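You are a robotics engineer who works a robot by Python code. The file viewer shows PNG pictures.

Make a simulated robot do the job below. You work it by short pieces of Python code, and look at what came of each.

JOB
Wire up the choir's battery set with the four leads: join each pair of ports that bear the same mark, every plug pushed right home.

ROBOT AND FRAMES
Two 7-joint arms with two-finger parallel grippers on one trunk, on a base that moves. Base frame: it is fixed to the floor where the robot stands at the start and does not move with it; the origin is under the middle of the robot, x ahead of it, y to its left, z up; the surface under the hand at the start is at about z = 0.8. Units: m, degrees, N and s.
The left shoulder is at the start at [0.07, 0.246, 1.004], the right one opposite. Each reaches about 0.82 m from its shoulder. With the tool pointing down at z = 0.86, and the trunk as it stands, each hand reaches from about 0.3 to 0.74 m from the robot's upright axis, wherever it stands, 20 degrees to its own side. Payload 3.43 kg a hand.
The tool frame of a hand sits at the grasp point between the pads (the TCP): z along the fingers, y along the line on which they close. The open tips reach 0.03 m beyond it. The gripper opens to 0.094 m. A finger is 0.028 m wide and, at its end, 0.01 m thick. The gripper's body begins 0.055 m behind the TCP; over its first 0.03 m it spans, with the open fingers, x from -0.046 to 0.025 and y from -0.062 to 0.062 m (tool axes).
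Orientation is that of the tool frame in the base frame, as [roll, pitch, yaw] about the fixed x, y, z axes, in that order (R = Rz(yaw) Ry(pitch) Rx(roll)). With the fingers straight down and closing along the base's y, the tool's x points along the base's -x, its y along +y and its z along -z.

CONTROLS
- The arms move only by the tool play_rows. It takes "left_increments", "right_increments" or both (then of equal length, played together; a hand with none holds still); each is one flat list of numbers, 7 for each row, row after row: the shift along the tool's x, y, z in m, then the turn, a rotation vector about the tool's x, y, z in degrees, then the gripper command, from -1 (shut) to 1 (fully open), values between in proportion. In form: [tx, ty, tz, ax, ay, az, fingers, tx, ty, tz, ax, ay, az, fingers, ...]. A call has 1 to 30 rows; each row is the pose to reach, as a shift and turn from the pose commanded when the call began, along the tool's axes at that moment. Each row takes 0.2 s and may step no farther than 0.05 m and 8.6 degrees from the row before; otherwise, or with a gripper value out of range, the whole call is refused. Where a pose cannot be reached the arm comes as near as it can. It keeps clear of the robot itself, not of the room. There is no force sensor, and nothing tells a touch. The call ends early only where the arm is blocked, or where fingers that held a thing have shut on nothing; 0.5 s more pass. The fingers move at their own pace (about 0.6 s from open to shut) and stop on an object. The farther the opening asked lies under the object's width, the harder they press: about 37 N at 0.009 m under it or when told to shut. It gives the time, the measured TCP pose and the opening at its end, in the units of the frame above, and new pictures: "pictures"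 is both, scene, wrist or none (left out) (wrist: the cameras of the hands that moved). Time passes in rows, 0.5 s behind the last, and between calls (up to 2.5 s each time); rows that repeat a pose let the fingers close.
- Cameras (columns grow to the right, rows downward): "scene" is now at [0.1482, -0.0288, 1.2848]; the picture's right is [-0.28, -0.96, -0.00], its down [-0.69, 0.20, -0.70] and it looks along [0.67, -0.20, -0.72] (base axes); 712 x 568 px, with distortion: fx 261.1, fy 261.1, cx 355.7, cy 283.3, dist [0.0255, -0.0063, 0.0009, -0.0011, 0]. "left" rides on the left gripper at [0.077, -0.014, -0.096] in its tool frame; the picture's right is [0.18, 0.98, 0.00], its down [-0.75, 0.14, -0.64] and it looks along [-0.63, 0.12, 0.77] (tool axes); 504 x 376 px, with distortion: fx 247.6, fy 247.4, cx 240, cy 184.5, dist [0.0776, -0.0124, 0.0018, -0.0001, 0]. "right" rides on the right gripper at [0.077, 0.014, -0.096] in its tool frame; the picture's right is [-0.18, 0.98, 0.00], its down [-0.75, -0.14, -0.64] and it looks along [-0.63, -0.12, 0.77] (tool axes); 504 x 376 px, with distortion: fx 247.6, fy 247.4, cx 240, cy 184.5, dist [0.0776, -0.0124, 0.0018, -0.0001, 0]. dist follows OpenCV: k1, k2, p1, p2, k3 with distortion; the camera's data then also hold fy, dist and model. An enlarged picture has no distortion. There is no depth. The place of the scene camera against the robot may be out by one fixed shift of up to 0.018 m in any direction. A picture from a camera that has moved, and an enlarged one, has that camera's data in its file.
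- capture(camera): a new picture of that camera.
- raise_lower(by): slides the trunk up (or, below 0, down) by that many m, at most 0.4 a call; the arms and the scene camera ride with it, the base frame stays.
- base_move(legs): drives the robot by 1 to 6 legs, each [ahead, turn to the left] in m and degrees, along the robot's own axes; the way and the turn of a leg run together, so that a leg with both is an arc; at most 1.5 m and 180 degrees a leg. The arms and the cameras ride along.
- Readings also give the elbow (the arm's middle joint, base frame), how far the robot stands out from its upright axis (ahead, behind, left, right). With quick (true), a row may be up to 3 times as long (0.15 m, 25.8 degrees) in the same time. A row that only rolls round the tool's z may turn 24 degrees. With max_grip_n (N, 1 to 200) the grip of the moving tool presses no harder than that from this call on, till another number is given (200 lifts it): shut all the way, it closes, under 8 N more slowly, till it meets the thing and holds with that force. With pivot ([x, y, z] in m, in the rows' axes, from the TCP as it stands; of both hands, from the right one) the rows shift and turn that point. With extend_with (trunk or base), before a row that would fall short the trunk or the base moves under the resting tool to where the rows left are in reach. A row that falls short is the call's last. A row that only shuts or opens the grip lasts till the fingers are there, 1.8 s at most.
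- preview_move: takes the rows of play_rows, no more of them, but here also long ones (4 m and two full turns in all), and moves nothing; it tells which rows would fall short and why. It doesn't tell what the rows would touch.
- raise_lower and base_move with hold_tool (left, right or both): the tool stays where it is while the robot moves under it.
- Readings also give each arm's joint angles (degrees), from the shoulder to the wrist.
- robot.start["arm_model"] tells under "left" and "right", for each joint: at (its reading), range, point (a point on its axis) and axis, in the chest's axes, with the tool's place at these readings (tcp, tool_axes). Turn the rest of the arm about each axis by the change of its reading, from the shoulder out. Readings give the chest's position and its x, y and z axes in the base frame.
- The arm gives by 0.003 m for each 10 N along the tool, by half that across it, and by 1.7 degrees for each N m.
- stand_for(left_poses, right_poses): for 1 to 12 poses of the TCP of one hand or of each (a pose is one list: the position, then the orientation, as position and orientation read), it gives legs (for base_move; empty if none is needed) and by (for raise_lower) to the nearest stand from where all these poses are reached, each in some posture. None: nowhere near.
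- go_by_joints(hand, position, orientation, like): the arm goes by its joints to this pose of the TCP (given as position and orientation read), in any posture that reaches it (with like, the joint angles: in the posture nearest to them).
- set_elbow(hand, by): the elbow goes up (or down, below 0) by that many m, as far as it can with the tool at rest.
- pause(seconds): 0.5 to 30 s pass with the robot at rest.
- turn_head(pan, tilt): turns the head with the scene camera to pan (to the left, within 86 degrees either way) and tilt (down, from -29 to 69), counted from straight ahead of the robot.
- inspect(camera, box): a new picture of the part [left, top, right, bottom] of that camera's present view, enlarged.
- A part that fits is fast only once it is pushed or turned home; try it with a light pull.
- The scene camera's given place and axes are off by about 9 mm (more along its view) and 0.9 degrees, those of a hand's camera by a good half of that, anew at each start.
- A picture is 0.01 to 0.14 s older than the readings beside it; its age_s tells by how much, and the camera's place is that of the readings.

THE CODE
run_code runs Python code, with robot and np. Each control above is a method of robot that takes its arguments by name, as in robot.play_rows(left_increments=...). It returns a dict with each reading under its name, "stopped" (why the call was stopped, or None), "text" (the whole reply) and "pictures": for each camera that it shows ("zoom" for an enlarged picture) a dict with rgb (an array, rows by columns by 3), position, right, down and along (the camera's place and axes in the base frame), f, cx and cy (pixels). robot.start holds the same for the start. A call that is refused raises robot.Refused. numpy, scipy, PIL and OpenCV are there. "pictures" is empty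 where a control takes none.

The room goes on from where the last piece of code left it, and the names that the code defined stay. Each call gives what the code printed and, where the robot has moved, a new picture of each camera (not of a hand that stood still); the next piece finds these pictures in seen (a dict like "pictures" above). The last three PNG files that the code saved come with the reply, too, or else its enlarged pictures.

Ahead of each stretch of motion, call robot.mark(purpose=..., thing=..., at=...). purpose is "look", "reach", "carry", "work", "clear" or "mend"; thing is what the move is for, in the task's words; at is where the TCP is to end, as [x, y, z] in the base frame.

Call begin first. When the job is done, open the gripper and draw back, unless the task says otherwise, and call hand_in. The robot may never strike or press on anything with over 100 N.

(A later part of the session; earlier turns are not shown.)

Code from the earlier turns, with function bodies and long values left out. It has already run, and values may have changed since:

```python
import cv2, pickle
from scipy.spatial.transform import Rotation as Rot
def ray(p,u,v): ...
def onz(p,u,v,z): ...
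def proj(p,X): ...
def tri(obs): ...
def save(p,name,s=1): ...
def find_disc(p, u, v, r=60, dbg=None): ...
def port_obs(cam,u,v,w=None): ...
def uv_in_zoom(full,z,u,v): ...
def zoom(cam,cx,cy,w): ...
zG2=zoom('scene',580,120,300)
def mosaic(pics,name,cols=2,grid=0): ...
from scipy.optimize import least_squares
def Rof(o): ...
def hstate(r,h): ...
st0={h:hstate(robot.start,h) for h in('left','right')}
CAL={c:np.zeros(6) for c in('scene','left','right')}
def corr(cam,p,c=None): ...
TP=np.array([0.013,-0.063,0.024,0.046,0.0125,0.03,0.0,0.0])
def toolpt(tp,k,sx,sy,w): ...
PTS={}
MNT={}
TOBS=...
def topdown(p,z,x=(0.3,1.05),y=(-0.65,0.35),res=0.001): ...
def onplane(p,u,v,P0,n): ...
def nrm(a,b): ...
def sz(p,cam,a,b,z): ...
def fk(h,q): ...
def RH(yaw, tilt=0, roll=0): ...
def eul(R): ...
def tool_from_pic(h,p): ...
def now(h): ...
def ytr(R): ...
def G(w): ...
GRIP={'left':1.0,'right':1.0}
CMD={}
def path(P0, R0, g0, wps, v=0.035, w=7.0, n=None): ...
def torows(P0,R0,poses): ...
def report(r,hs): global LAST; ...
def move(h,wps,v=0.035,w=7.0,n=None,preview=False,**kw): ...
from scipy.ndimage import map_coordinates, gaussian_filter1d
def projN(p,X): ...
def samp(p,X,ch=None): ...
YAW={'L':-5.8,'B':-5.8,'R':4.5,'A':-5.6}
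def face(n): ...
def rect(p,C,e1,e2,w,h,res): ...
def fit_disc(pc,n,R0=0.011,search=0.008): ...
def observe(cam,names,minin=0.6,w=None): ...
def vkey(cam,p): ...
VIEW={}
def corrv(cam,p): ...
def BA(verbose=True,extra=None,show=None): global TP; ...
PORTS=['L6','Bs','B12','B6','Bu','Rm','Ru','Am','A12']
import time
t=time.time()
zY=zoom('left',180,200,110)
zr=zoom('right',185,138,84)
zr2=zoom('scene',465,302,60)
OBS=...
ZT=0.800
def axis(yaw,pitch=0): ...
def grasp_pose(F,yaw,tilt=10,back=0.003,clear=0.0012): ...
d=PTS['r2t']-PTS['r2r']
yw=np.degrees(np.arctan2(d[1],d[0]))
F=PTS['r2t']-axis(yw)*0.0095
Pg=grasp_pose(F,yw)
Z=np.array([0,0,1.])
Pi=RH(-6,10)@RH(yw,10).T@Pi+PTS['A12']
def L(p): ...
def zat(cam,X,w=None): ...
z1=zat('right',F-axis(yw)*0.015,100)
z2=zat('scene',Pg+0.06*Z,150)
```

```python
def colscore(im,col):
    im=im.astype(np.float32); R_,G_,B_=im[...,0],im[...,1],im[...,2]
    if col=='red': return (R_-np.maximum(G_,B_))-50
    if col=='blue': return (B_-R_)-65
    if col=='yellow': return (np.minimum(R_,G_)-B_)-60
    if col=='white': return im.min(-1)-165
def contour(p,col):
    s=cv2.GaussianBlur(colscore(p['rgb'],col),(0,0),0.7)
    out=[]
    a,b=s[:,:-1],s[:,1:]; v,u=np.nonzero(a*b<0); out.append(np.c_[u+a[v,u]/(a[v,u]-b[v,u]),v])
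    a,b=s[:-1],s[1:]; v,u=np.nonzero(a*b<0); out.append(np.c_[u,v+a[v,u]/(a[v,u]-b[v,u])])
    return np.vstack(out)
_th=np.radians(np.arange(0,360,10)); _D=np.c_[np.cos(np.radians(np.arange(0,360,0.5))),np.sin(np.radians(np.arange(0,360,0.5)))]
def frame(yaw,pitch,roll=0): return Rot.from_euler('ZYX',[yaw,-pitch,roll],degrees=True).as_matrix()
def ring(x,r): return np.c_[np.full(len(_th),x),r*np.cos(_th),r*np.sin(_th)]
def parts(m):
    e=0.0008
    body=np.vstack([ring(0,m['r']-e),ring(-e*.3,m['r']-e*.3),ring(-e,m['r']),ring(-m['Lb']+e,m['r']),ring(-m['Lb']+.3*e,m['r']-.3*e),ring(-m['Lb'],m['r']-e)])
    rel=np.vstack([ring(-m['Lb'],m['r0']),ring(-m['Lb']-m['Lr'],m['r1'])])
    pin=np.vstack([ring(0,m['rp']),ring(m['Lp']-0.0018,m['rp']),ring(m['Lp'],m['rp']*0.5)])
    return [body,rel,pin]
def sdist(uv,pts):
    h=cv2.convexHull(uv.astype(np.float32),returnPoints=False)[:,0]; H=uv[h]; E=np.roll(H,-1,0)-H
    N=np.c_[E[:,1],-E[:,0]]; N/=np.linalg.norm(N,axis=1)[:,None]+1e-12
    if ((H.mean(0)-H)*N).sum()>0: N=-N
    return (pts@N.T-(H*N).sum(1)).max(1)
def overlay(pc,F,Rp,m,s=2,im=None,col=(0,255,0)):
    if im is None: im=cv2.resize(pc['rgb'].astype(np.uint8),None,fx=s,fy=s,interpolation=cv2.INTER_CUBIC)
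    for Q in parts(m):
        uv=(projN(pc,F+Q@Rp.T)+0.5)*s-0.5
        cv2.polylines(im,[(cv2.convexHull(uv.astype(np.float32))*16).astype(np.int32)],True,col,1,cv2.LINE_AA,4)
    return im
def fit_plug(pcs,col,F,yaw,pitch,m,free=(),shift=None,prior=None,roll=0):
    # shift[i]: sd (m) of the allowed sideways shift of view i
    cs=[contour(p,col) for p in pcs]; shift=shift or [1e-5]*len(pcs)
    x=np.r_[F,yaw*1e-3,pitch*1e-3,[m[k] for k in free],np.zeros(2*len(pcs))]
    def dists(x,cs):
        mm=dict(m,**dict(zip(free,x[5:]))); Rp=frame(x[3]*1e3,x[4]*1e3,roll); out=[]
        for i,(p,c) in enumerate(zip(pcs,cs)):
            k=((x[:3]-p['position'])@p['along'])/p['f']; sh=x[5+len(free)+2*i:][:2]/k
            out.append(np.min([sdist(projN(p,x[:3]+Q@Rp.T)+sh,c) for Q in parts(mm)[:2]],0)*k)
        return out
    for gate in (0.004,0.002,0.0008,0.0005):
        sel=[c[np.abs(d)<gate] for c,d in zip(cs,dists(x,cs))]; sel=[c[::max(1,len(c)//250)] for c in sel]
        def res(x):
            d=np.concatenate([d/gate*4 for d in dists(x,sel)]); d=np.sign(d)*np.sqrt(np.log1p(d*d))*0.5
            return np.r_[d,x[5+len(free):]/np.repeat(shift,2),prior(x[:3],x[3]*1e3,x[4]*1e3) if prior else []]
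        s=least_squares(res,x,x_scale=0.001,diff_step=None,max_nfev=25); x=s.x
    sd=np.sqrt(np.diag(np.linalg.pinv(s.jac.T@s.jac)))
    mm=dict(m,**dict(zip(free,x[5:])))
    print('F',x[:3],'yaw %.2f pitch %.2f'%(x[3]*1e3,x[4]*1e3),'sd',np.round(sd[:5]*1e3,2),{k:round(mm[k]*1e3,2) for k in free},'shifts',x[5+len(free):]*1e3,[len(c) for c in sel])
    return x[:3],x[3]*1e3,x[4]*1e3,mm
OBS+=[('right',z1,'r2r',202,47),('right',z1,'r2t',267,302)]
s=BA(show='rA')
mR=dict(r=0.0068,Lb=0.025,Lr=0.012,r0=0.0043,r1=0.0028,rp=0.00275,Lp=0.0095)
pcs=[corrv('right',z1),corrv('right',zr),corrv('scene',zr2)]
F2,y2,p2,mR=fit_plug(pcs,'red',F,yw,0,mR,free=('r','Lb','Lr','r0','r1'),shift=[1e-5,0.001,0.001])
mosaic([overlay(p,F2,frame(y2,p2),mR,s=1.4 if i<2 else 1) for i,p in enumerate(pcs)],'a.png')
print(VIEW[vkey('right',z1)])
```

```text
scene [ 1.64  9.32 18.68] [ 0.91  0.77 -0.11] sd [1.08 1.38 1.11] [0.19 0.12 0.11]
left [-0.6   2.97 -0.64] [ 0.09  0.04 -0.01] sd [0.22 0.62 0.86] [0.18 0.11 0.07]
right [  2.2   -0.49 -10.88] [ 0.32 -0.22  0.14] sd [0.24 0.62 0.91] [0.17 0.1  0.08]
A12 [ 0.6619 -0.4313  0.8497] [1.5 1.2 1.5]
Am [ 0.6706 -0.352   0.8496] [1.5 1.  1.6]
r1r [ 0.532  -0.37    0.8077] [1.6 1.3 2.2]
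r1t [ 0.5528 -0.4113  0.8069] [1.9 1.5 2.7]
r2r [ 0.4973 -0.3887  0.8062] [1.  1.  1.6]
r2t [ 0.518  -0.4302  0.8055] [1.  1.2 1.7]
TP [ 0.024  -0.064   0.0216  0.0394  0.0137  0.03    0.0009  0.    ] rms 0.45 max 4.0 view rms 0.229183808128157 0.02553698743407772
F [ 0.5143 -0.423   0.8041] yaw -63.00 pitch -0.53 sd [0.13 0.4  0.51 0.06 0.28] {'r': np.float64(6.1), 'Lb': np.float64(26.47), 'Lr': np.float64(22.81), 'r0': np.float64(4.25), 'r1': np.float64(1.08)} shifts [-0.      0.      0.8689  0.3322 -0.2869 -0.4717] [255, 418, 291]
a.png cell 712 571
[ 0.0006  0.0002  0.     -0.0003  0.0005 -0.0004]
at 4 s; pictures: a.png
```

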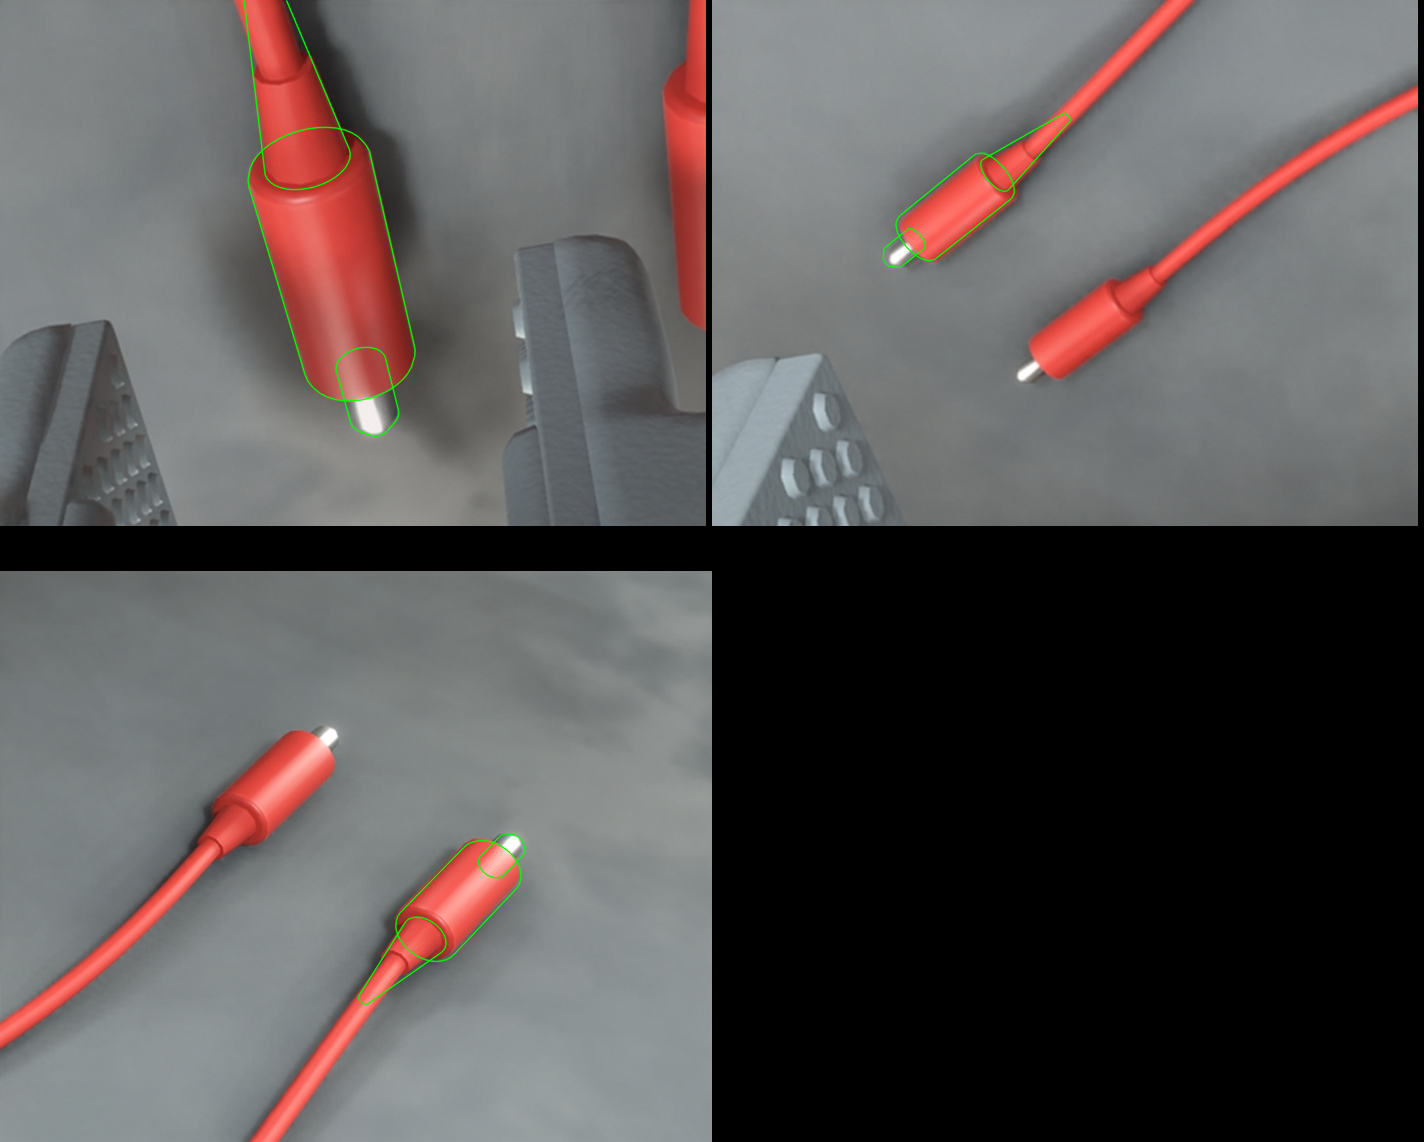

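```python
Sy=np.diag([1,-1,1.]);Sx=np.diag([-1,1,1.])
Mr=(MNT['right'][1]+Sy@MNT['left'][1]@Sx)/2;U,_,Vt=np.linalg.svd(Mr);Mr=U@Vt
MNT={'right':(np.array([0.0772,0.0144,-0.0958]),Mr),'left':(np.array([0.0772,-0.0144,-0.0958]),Sy@Mr@Sx)}
TOBS=[(c,p,(st if c=='scene' else (*tool_from_pic(c,p),st[2])),*rest) for c,p,st,*rest in TOBS]
TOBS+=[('right',z1,(*tool_from_pic('right',z1),0.0337),'f',1,-1,78,228),('right',z1,(*tool_from_pic('right',z1),0.0337),'f',1,1,367.5,178)]
def EX(P):
    r=[]
    zs=[P[n][2] for n in PORTS if n in P]
    r+=[(z-np.mean(zs))/0.0003 for z in zs]
    for a,b,c in(('Bs','B12','B6'),('B12','B6','Bu')): r+=list((P[a]+P[c]-2*P[b])/0.0002)
    r+=[((P['r2r'][2]+P['r2t'][2])/2-0.806)/0.001]
    return r
s=BA(extra=EX,show='LBRAr')
mR=dict(r=0.006,Lb=0.026,Lr=0.012,r0=0.0042,r1=0.0026,rp=0.00275,Lp=0.0095)
F2,y2,p2,_=fit_plug([corr('right',z1),corrv('right',zr),corrv('scene',zr2)],'red',F2,y2,0,mR,shift=[1e-5,0.001,0.001])
Pn,Rn=tool_from_pic('right',z1); print(Pn,ytr(Rn),CMD['right'][0],VIEW[vkey('right',z1)])
print(grasp_pose(F2,y2))
```

```text
scene [ 1.81  9.4  19.14] [ 0.93  0.76 -0.17] sd [1.03 1.35 1.03] [0.18 0.11 0.1 ]
left [-0.88  2.96 -0.54] [ 0.11  0.04 -0.04] sd [0.22 0.6  0.73] [0.17 0.11 0.07]
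right [  3.13  -0.89 -10.58] [ 0.24 -0.28  0.1 ] sd [0.22 0.61 0.77] [0.16 0.09 0.08]
A12 [ 0.6626 -0.4313  0.8496] [1.3 1.  1.1]
Am [ 0.671  -0.3519  0.8497] [1.3 0.9 1.1]
B12 [ 0.7077 -0.0084  0.8497] [1.4 0.7 1.1]
B6 [ 0.7023 -0.06    0.8497] [1.4 0.7 1.1]
Bs [0.7132 0.0433 0.8497] [1.5 0.8 1.1]
Bu [ 0.6968 -0.1116  0.8496] [1.4 0.7 1.1]
L6 [0.7324 0.1286 0.8497] [1.6 0.9 1.2]
Rm [ 0.6747 -0.2039  0.8496] [1.3 0.7 1.1]
Ru [ 0.6805 -0.2635  0.8496] [1.3 0.8 1.1]
r1r [ 0.5323 -0.3699  0.808 ] [1.5 1.2 2. ]
r1t [ 0.5531 -0.4112  0.8072] [1.9 1.5 2.5]
r2r [ 0.4978 -0.3887  0.8063] [0.9 0.8 1.1]
r2t [ 0.5185 -0.4302  0.8056] [0.9 1.  1.1]
TP [ 0.024  -0.0639  0.0216  0.0394  0.0137  0.03    0.0008  0.    ] rms 0.43 max 4.0 view rms 0.22794523501027283 0.024961610743474683
F [ 0.5137 -0.4206  0.8066] yaw -63.03 pitch 0.05 sd [0.07 0.29 0.35 0.06 0.24] {} shifts [ 0.0006 -0.0004 -0.5178  0.5457  0.3996 -0.306 ] [366, 373, 266]
[ 0.5047 -0.4017  0.8615] [-63.5027   9.9763   0.0556] [ 0.5057 -0.403   0.8631] [ 0.0004  0.0005 -0.0002 -0.0005  0.0005 -0.0004]
[ 0.5038 -0.4012  0.8331]
at 4 s; pictures: none, as the robot has not moved
```

```python
def rel(h,Pdes,Pact): return CMD[h][0]+(Pdes-Pact)
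r=move('right',[(rel('right',grasp_pose(F2,y2)+[0,0,0.0004],Pn),(y2,10,0),G(0.026))],v=0.015)
z3=zat('right',F2-axis(y2)*0.014,110)
F3,y3,p3,_=fit_plug([corr('right',z3)],'red',F2,y2,0,mR,prior=lambda F,y,p:[p/0.3])
Pn,Rn=tool_from_pic('right',z3); print('F in tool',Rn.T@(F3-Pn),'rear corner',Pn+Rn@[0.0138,0,0.03],'front corner',Pn+Rn@[-0.0138,0,0.03])
save(overlay(corr('right',z3),F3,frame(y3,p3),mR),'a.png'); save(zat('scene',F2,60),'b.png')
```

```text
stopped: None t 5.9 chest [0.0576, -0.0001, 1.0035]
right cam-pose [ 0.5033 -0.4019  0.8344] [-63.1075  10.001    0.0444] read [0.5035, -0.4026, 0.8339] w 0.0256 q [137.5, 80.0, 42.4, 116.0, -60.2, -105.6, 129.6] elbow [0.1952, -0.5297, 1.0375]
   cmd [ 0.5048 -0.4024  0.8352] [-63.0301  10.       0.    ]
F [ 0.5132 -0.4227  0.8049] yaw -63.12 pitch 0.42 sd [0.12 0.32 0.33 0.11 0.28] {} shifts [0.     0.0002] [342]
F in tool [-0.0175 -0.0006  0.033 ] rear corner [ 0.4996 -0.3944  0.8024] front corner [ 0.5118 -0.4187  0.8072]
at 6 s; pictures: scene, right, a.png, b.png
```

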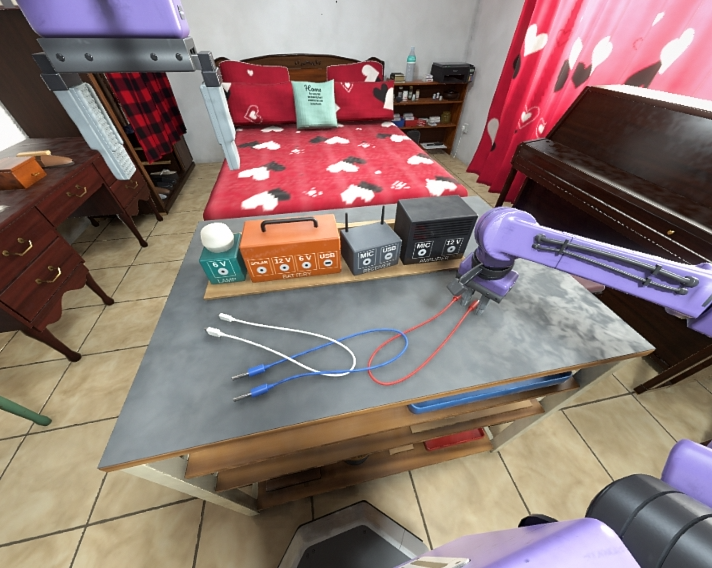

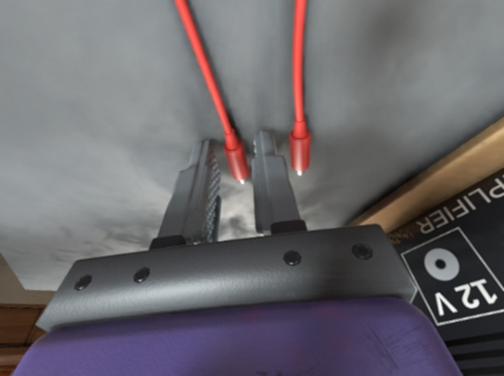

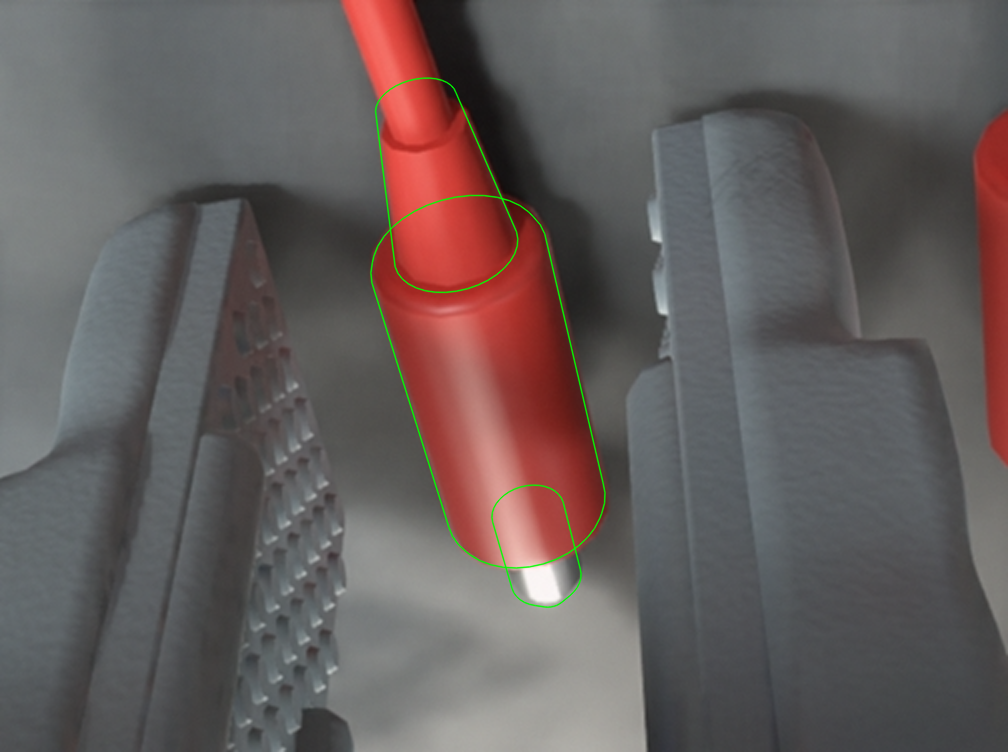

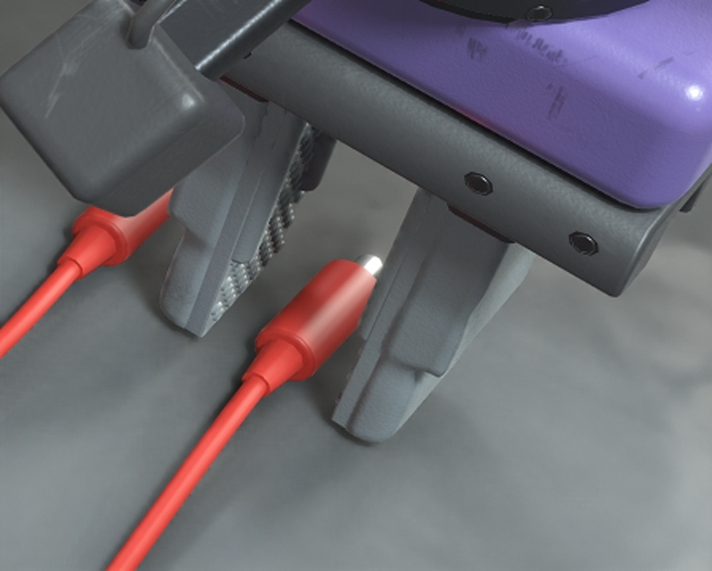

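```python
_contour0=contour
def contour(p,col):
    c=_contour0(p,col)
    s=cv2.GaussianBlur(colscore(p['rgb'],col),(0,0),1.0)
    gy,gx=np.gradient(s); g=np.c_[map_coordinates(gx,c.T[::-1],order=1),map_coordinates(gy,c.T[::-1],order=1)]
    m=np.linalg.norm(g,axis=1); k=m>3; c=c[k]; g=g[k]/m[k,None]
    t=np.arange(-4,4.01,0.25); Q=c[:,None,:]+g[:,None,:]*t[None,:,None]
    I=map_coordinates(s,[Q[...,1],Q[...,0]],order=1,mode='nearest'); d=np.gradient(I,axis=1); d=np.clip(d-0.5*d.max(1,keepdims=True),0,None)
    return c+g*((d*t).sum(1)/(d.sum(1)+1e-9))[:,None]
def in_tool(pc,P,R):
    q=dict(pc); q['position']=R.T@(pc['position']-P)
    for k in('right','down','along'): q[k]=R.T@pc[k]
    return q
def pin_view(pt,pairs):
    d=np.array([np.array(uv)-proj(pt,X) for X,uv in pairs]); print('pin residuals px',d)
    q=dict(pt); q['cx']=pt['cx']+d[:,0].mean(); q['cy']=pt['cy']+d[:,1].mean(); return q
zs=zat('scene',F2,60)
ps=pin_view(corr('scene',zs),[(Pn+Rn@toolpt(TP,'f',1,1,0.0256),(199,338)),(Pn+Rn@toolpt(TP,'f',1,-1,0.0256),(332,420)),(Pn+Rn@toolpt(TP,'a',1,-1,0),(479,184)),(Pn+Rn@toolpt(TP,'b',1,-1,0),(583,244))])
F3,y3,p3,_=fit_plug([corr('right',z3)],'red',F2,y2,0,mR,prior=lambda F,y,p:[p/0.3]);print('F in tool',Rn.T@(F3-Pn))
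F3,y3,p3,mm=fit_plug([corr('right',z3),ps],'red',F2,y2,0,mR,free=('r','Lb','r0','r1'),shift=[1e-5,0.0001]);print('F in tool',Rn.T@(F3-Pn))
mosaic([overlay(corr('right',z3),F3,frame(y3,p3),mm,s=1.4),overlay(ps,F3,frame(y3,p3),mm,s=1)],'a.png')
```

```text
pin residuals px [[ -8.1099  -4.1146]
 [ -4.9635  -3.4855]
 [ -8.7649  -5.733 ]
 [-10.2152  -5.8675]]
F [ 0.513  -0.4215  0.8061] yaw -63.16 pitch 0.14 sd [0.1  0.32 0.31 0.09 0.28] {} shifts [0.     0.0001] [345]
F in tool [-0.0166 -0.0002  0.0316]
F [ 0.5133 -0.4223  0.8055] yaw -63.20 pitch 0.79 sd [0.11 0.26 0.27 0.07 0.35] {'r': np.float64(5.93), 'Lb': np.float64(26.22), 'r0': np.float64(3.99), 'r1': np.float64(2.44)} shifts [ 0.0012 -0.0011  0.1733 -0.016 ] [345, 470]
F in tool [-0.0173 -0.0003  0.0324]
a.png cell 712 571
at 6 s; pictures: a.png
```

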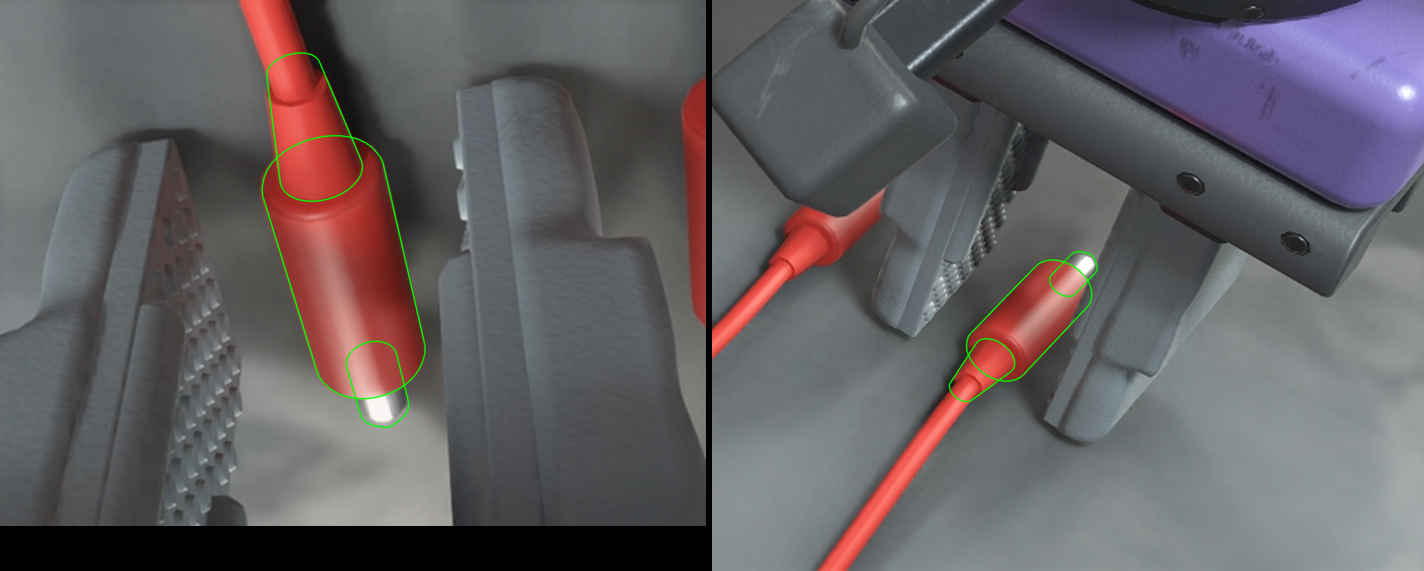

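```python
pt=in_tool(corr('scene',zG2),*st0['right'][:2])
print('near corners',[onplane(pt,*uv,np.array([0.024,0,0]),np.array([1.,0,0])) for uv in((295,322),(268,394),(525,303))])
for y in(0.046,):
    print([onplane(pt,*uv,np.array([0,y,0]),np.array([0,1.,0])) for uv in((187,287),(203,275),(228,190))])
print('ring',[onplane(pt,*uv,np.array([0,0,-0.118]),np.array([0,0,1.])) for uv in((309,105),)])
im=cv2.resize(z2['rgb'].astype(np.uint8),None,fx=1.5,fy=1.5)
P1,R1=tool_from_pic('right',z1)
for zz_,c in((-0.055,(0,255,0)),(-0.085,(255,255,0)),(-0.1,(0,255,255))):
    Q=np.array([[-0.046,-0.046,zz_],[-0.046,0.046,zz_],[0.024,0.046,zz_],[0.024,-0.046,zz_]])
    cv2.polylines(im,[(projN(corr('scene',z2),P1+Q@R1.T)*1.5).astype(np.int32)],True,c,1)
save(im,'a.png'); save(zoom('left',60,130,120),'b.png')
```

```text
near corners [array([ 0.024 ,  0.0484, -0.076 ]), array([ 0.024 ,  0.0462, -0.0551]), array([ 0.024 , -0.044 , -0.0752])]
[array([-0.0273,  0.046 , -0.0729]), array([-0.0216,  0.046 , -0.0778]), array([-0.0233,  0.046 , -0.1007])]
ring [array([-0.0741, -0.0229, -0.118 ])]
at 6 s; pictures: a.png, b.png
```

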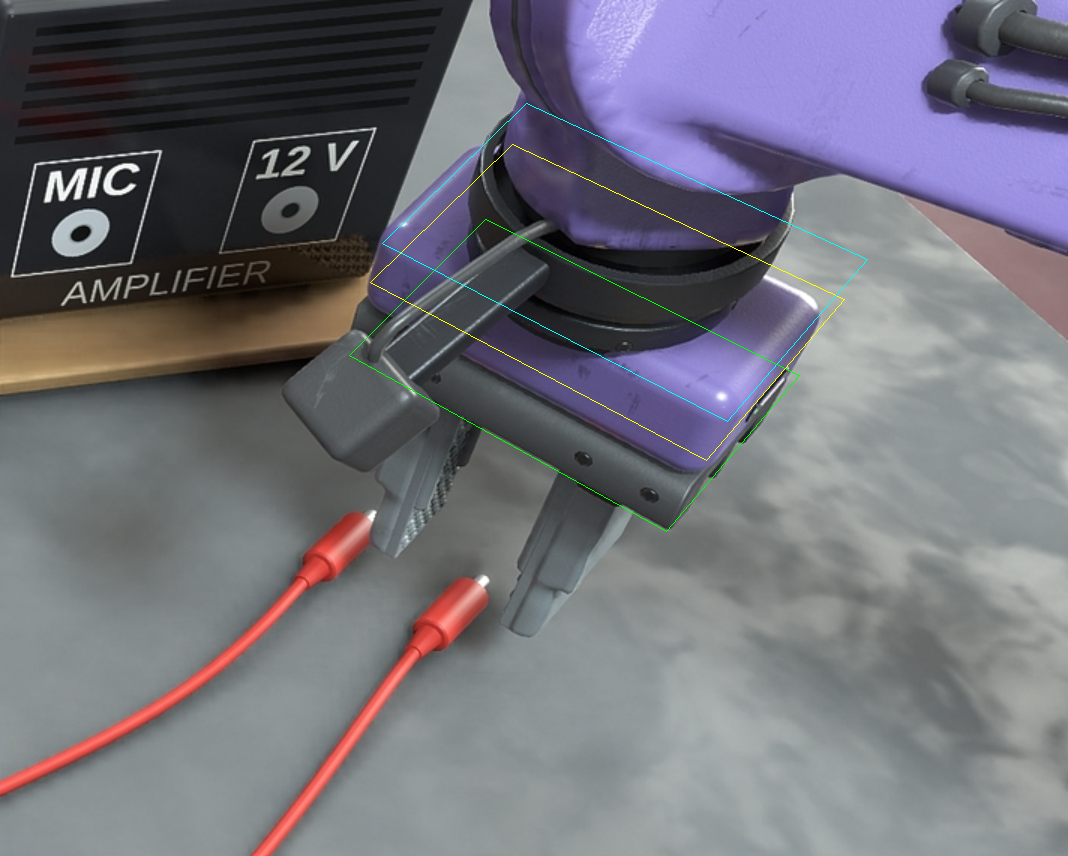

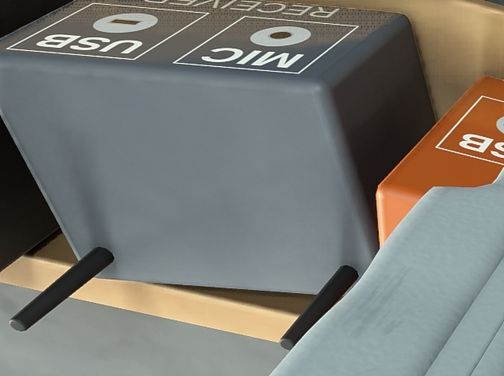

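```python
def grip(h,g,**kw):
    r=robot.play_rows(**{h+'_increments':[0,0,0,0,0,0,float(g)]},**kw); GRIP[h]=g; report(r,[h]); return r
Ft=np.array([-0.0168,-0.0002,0.0318]); Fw=Pn+Rn@Ft
Pd=grasp_pose(Fw,y3,tilt=9,back=0.003,clear=Fw[2]-0.006-ZT+0.0004)
print(Pd-Pn)
r=move('right',[(rel('right',Pd,Pn),(y2,9,0),G(0.02))],n=1)
r=grip('right',-1)
z4=zat('right',Fw-axis(y2)*0.014,110); save(z4,'a.png',2); zs=zat('scene',F2,60); save(zs,'b.png')
```

```text
[ 0.0002 -0.0007 -0.0022]
stopped: None t 6.8 chest [0.0576, -0.0, 1.0035]
right cam-pose [ 0.5041 -0.4037  0.8329] [-63.1085   9.2407   0.0845] read [0.5038, -0.4036, 0.8335] w 0.0198 q [137.3, 80.0, 42.3, 115.4, -59.7, -105.2, 128.8] elbow [0.1952, -0.5297, 1.0375]
   cmd [ 0.505  -0.4032  0.833 ] [-63.0301   9.       0.    ]
stopped: None t 7.4 chest [0.0576, -0.0001, 1.0034]
right cam-pose [ 0.5042 -0.4039  0.8326] [-63.1157   9.224    0.0685] read [0.504, -0.4038, 0.8331] w 0.0109 q [137.2, 80.0, 42.3, 115.4, -59.8, -105.2, 128.8] elbow [0.1952, -0.5297, 1.0375]
   cmd [ 0.505  -0.4032  0.833 ] [-63.0301   9.       0.    ]
at 7 s; pictures: scene, right, a.png, b.png
```

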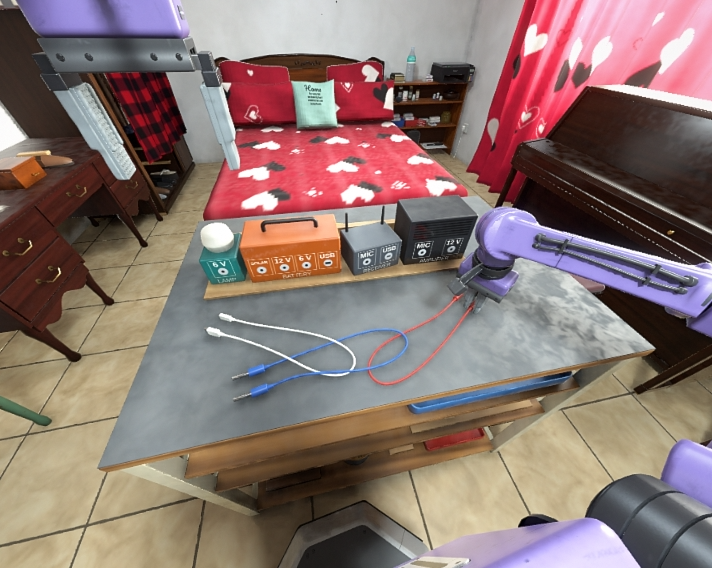

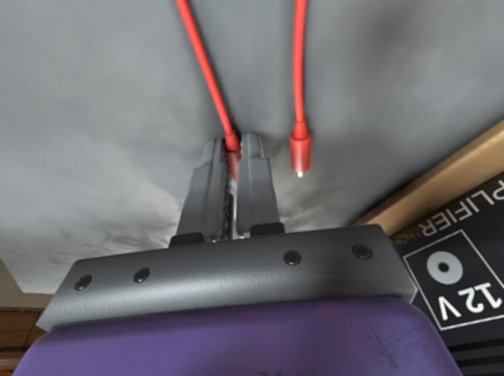

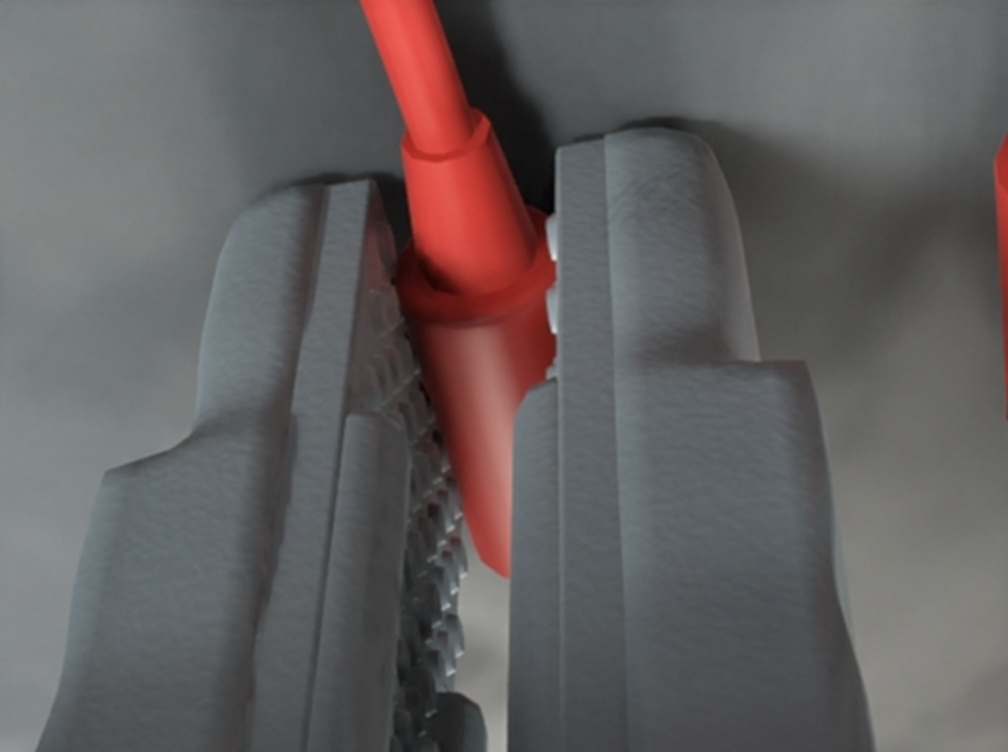

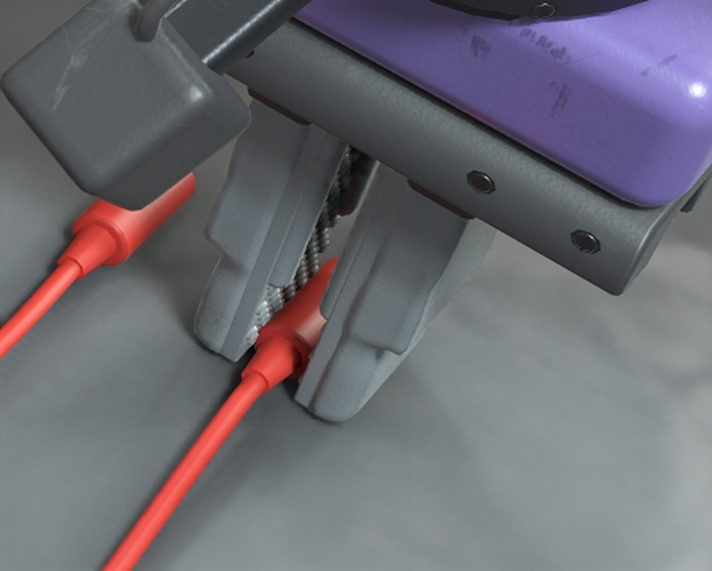

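```python
mR.update(r0=0.0040,r1=0.00245)
Pn,Rn=tool_from_pic('right',z4)
print('by motion',Rn.T@(Fw-Pn))
F4,y4,p4,_=fit_plug([corr('right',z4)],'red',Fw,y3,0,mR,prior=lambda F,y,p:[p/0.2,(y-ytr(Rn)[0])/0.1,(F[2]-Fw[2])/0.0003])
Ft=Rn.T@(F4-Pn); At=Rn.T@frame(y4,p4); print('F in tool',Ft,At[:,0])
save(overlay(corr('right',z4),F4,frame(y4,p4),mR),'a.png')
def ins_pose(n,Ft,tilt,gap,roll=0,dyaw=0):
    R=RH(YAW[n[0]]+dyaw,tilt,roll); return PTS[n]-face(n)[0]*gap-R@Ft
YAW['A']=-6.0;YAW['B']=-6.0;YAW['R']=5.5
Pp=ins_pose('A12',Ft,9.2,0.0095+0.025)
robot.mark(purpose='carry',thing='red lead, first plug to amplifier 12 V',at=L(Pp))
r=move('right',[(np.array([0.515,-0.428,0.85]),(-60,9.2,0),-1),(np.array([0.555,-0.475,0.872]),(-35,9.2,0),-1),(Pp,(-6,9.2,0),-1)],v=0.025)
o=observe('right',PORTS); o=observe('scene',PORTS)
Pn,Rn=now('right')
z5=zat('right',Pn+Rn@Ft,130); save(z5,'b.png',2); zs=zat('scene',Pn,90); save(zs,'c.png')
```

```text
by motion [-0.0153 -0.0001  0.0295]
F [ 0.5138 -0.4221  0.8063] yaw -63.03 pitch 0.05 sd [0.07 0.22 0.25 0.07 0.19] {} shifts [0.0003 0.0003] [272]
F in tool [-0.0161  0.0002  0.0293] [-0.9872  0.0016  0.1595]
stopped: None t 10.1 chest [0.0575, -0.0007, 1.0056]
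right cam-pose [ 0.6085 -0.4253  0.8746] [-6.0698  8.9919  0.1574] read [0.6075, -0.4253, 0.8751] w 0.0109 q [125.9, 66.1, 53.4, 89.3, -51.4, -94.6, 53.3] elbow [0.2496, -0.5015, 1.0715]
   cmd [ 0.6078 -0.4258  0.876 ] [-6.   9.2  0. ]
right Am [-0.0869 -0.8265 -0.0687] r 10.50 inl 1.00 
scene L6 [0.0116 0.1144 0.0769] r 10.58 inl 1.00 
scene Bs [0.0209 0.1991 0.0095] r 10.56 inl 0.99 
scene B12 [0.0285 0.271  0.0691] r 10.56 inl 1.00 
scene B6 [ 0.0324  0.3079 -0.0264] r 10.57 inl 1.00 
scene Bu [ 0.0323  0.3072 -0.0461] r 10.57 inl 1.00 
scene Rm [-0.0368  0.3823  0.1206] r 10.56 inl 1.00 
scene Ru [-0.0386  0.4009 -0.0153] r 10.64 inl 1.00 
scene Am [ 0.0604  0.5747 -0.0766] r 10.58 inl 1.00 
scene A12 [ 0.0643  0.612  -0.1147] r 10.59 inl 0.84
at 10 s; pictures: scene, right, a.png, b.png, c.png
```

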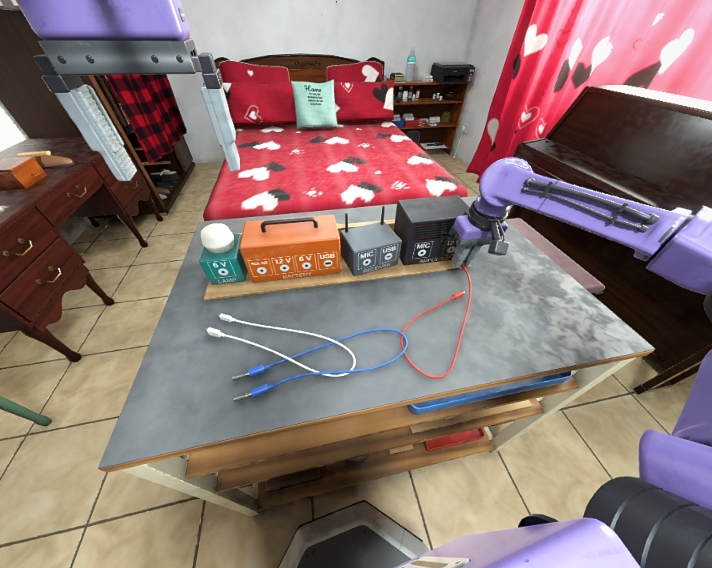

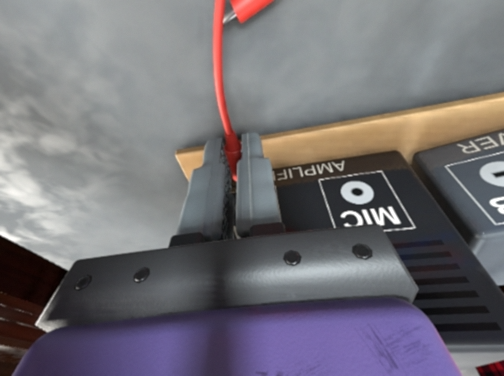

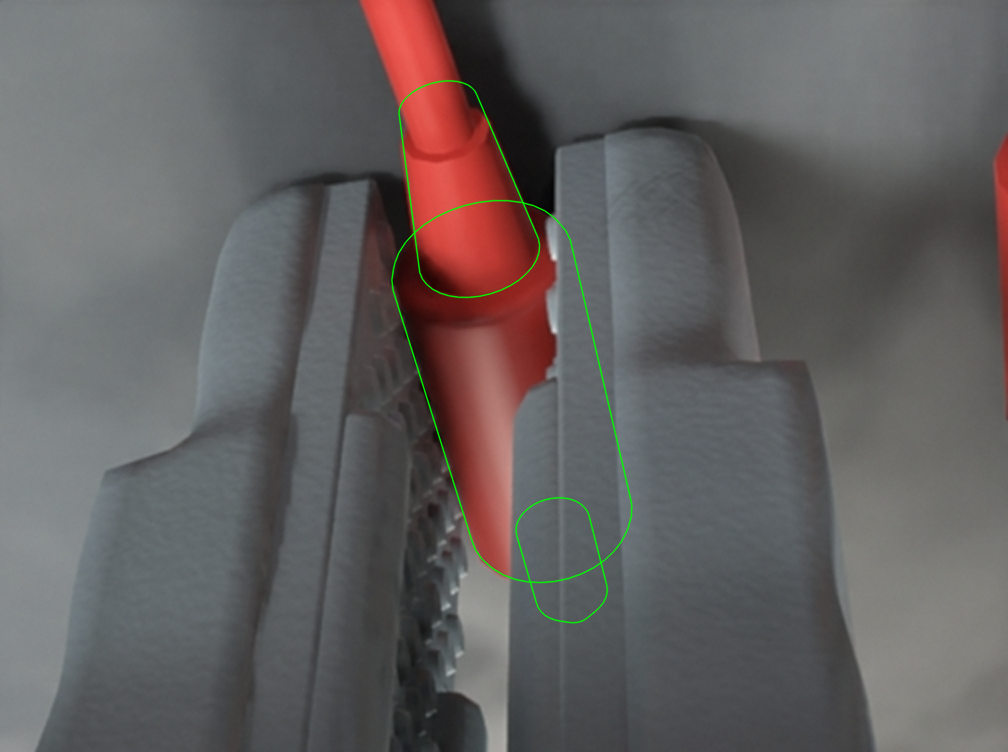

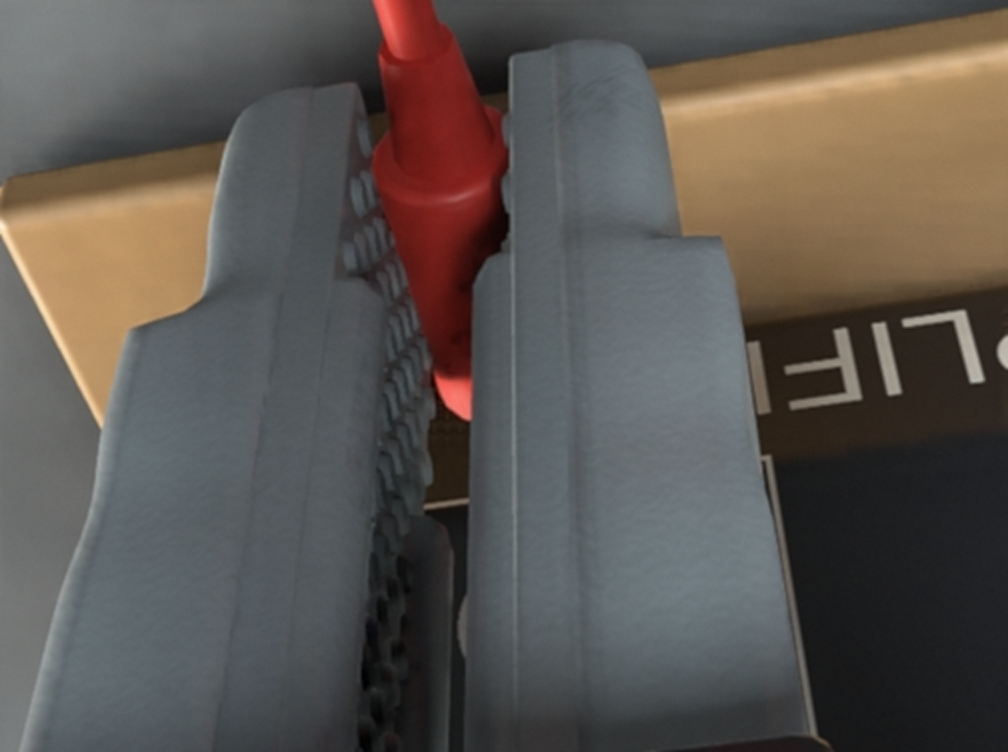

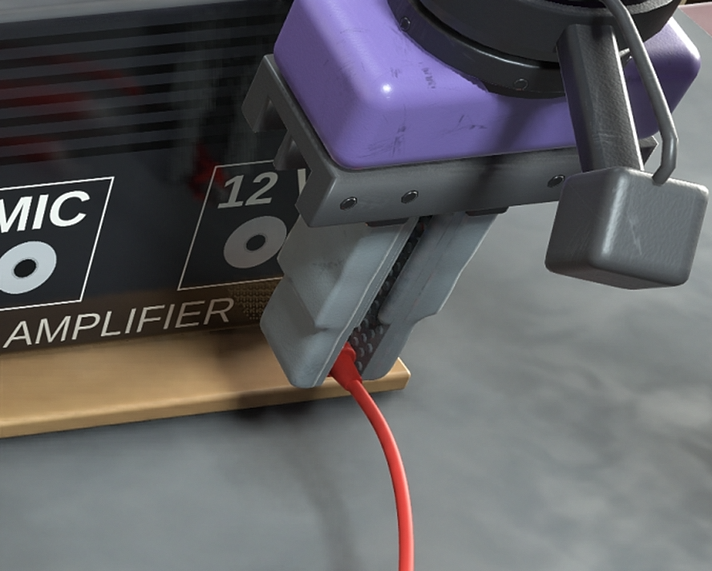

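```python
s=BA(extra=EX,show='LBRA')
for d,(a,b) in dict(A=('Am','A12'),B=('Bs','Bu'),R=('Rm','Ru')).items():
    n=nrm(a,b); YAW[d]=np.degrees(np.arctan2(n[1],n[0])); print(d,YAW[d],np.linalg.norm(PTS[a]-PTS[b]))
def ridge(pc,X,n,half=0.002,step=0.00005):
    t=np.arange(-half,half+1e-9,step); I=samp(pc,X[:,None,:]+t[None,:,None]*n[:,None,:])[...,2]
    bad=np.isnan(I).any(1); I=np.nan_to_num(I)
    r=-gaussian_filter1d(I,0.00035/step,axis=1,order=2,mode='nearest')*(0.00035/step)**2
    k=r.argmax(1); m=int(0.0009/step); kk=np.clip(k,m,len(t)-1-m); i=np.arange(len(k))
    con=I[i,kk]-np.maximum(I[i,kk-m],I[i,kk+m])
    return t[k],(~bad)&(k==kk)&(con>22)
ims=[]
for n in PORTS:
    ob=[q for q in OBS if q[0]=='scene' and q[2]==n][1]; pc=corrv('scene',ob[1]); f,e1,e2=face(n); C=onplane(pc,ob[3],ob[4],PTS[n],f)
    u=np.linspace(-0.015,0.015,9)[:,None]; out=[]
    for X,nn,b in((C-0.024*e1+u*e2,e1,-0.024),(C+0.024*e1+u*e2,e1,0.024),(C-0.0175*e2+u*e1,e2,-0.0175),(C+0.033*e2+u*e1,e2,0.033)):
        t,ok=ridge(pc,X,np.tile(nn,(9,1)),half=0.003); out.append(1000*(b+np.median(t[ok])) if ok.any() else np.nan)
    print(n,np.round(out,2)); ims.append(rect(pc,C,e1,e2,0.06,0.08,0.00025))
mosaic(ims,'a.png',5)
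```

```text
scene [ 1.76  9.45 18.98] [ 0.94  0.78 -0.17] sd [0.99 1.31 0.99] [0.16 0.11 0.09]
left [-0.88  2.93 -0.56] [ 0.09  0.04 -0.04] sd [0.22 0.56 0.73] [0.15 0.11 0.07]
right [  3.15  -0.91 -10.59] [ 0.23 -0.29  0.1 ] sd [0.22 0.57 0.77] [0.14 0.09 0.08]
A12 [ 0.6629 -0.4317  0.8494] [1.1 0.8 1. ]
Am [ 0.6714 -0.3523  0.8494] [1.  0.6 1. ]
B12 [ 0.7082 -0.0084  0.8494] [1.2 0.7 1. ]
B6 [ 0.7027 -0.0601  0.8494] [1.2 0.7 1. ]
Bs [0.7136 0.0432 0.8495] [1.2 0.8 1. ]
Bu [ 0.6971 -0.1117  0.8494] [1.2 0.6 1. ]
L6 [0.7329 0.1286 0.8494] [1.4 0.9 1. ]
Rm [ 0.675  -0.2041  0.8494] [1.  0.6 1. ]
Ru [ 0.6809 -0.2637  0.8494] [1.1 0.6 1. ]
TP [ 0.024  -0.0639  0.0216  0.0394  0.0137  0.03    0.0008 -0.    ] rms 0.42 max 4.0 view rms 0.23355285741285317 0.023276560977484023
A -6.094248507988909 0.07992862632005039
B -6.074285132322921 0.15580955390340248
R 5.614029621170795 0.05988617826734246
L6 [-22.6  22.7 -16.7  32.8]
Bs [-22.85  22.8  -16.75  33.  ]
B12 [-22.85  22.8  -16.75  32.9 ]
B6 [-22.7   22.8  -16.8   32.95]
Bu [-22.75  22.8  -16.75  32.9 ]
Rm [-22.65  22.8  -16.75  32.95]
Ru [-22.6   22.9  -16.75  33.05]
Am [-22.7   22.8  -16.8   32.75]
A12 [-22.65  22.9  -16.75  32.73]
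a.png cell 240 320
at 10 s; pictures: a.png
```

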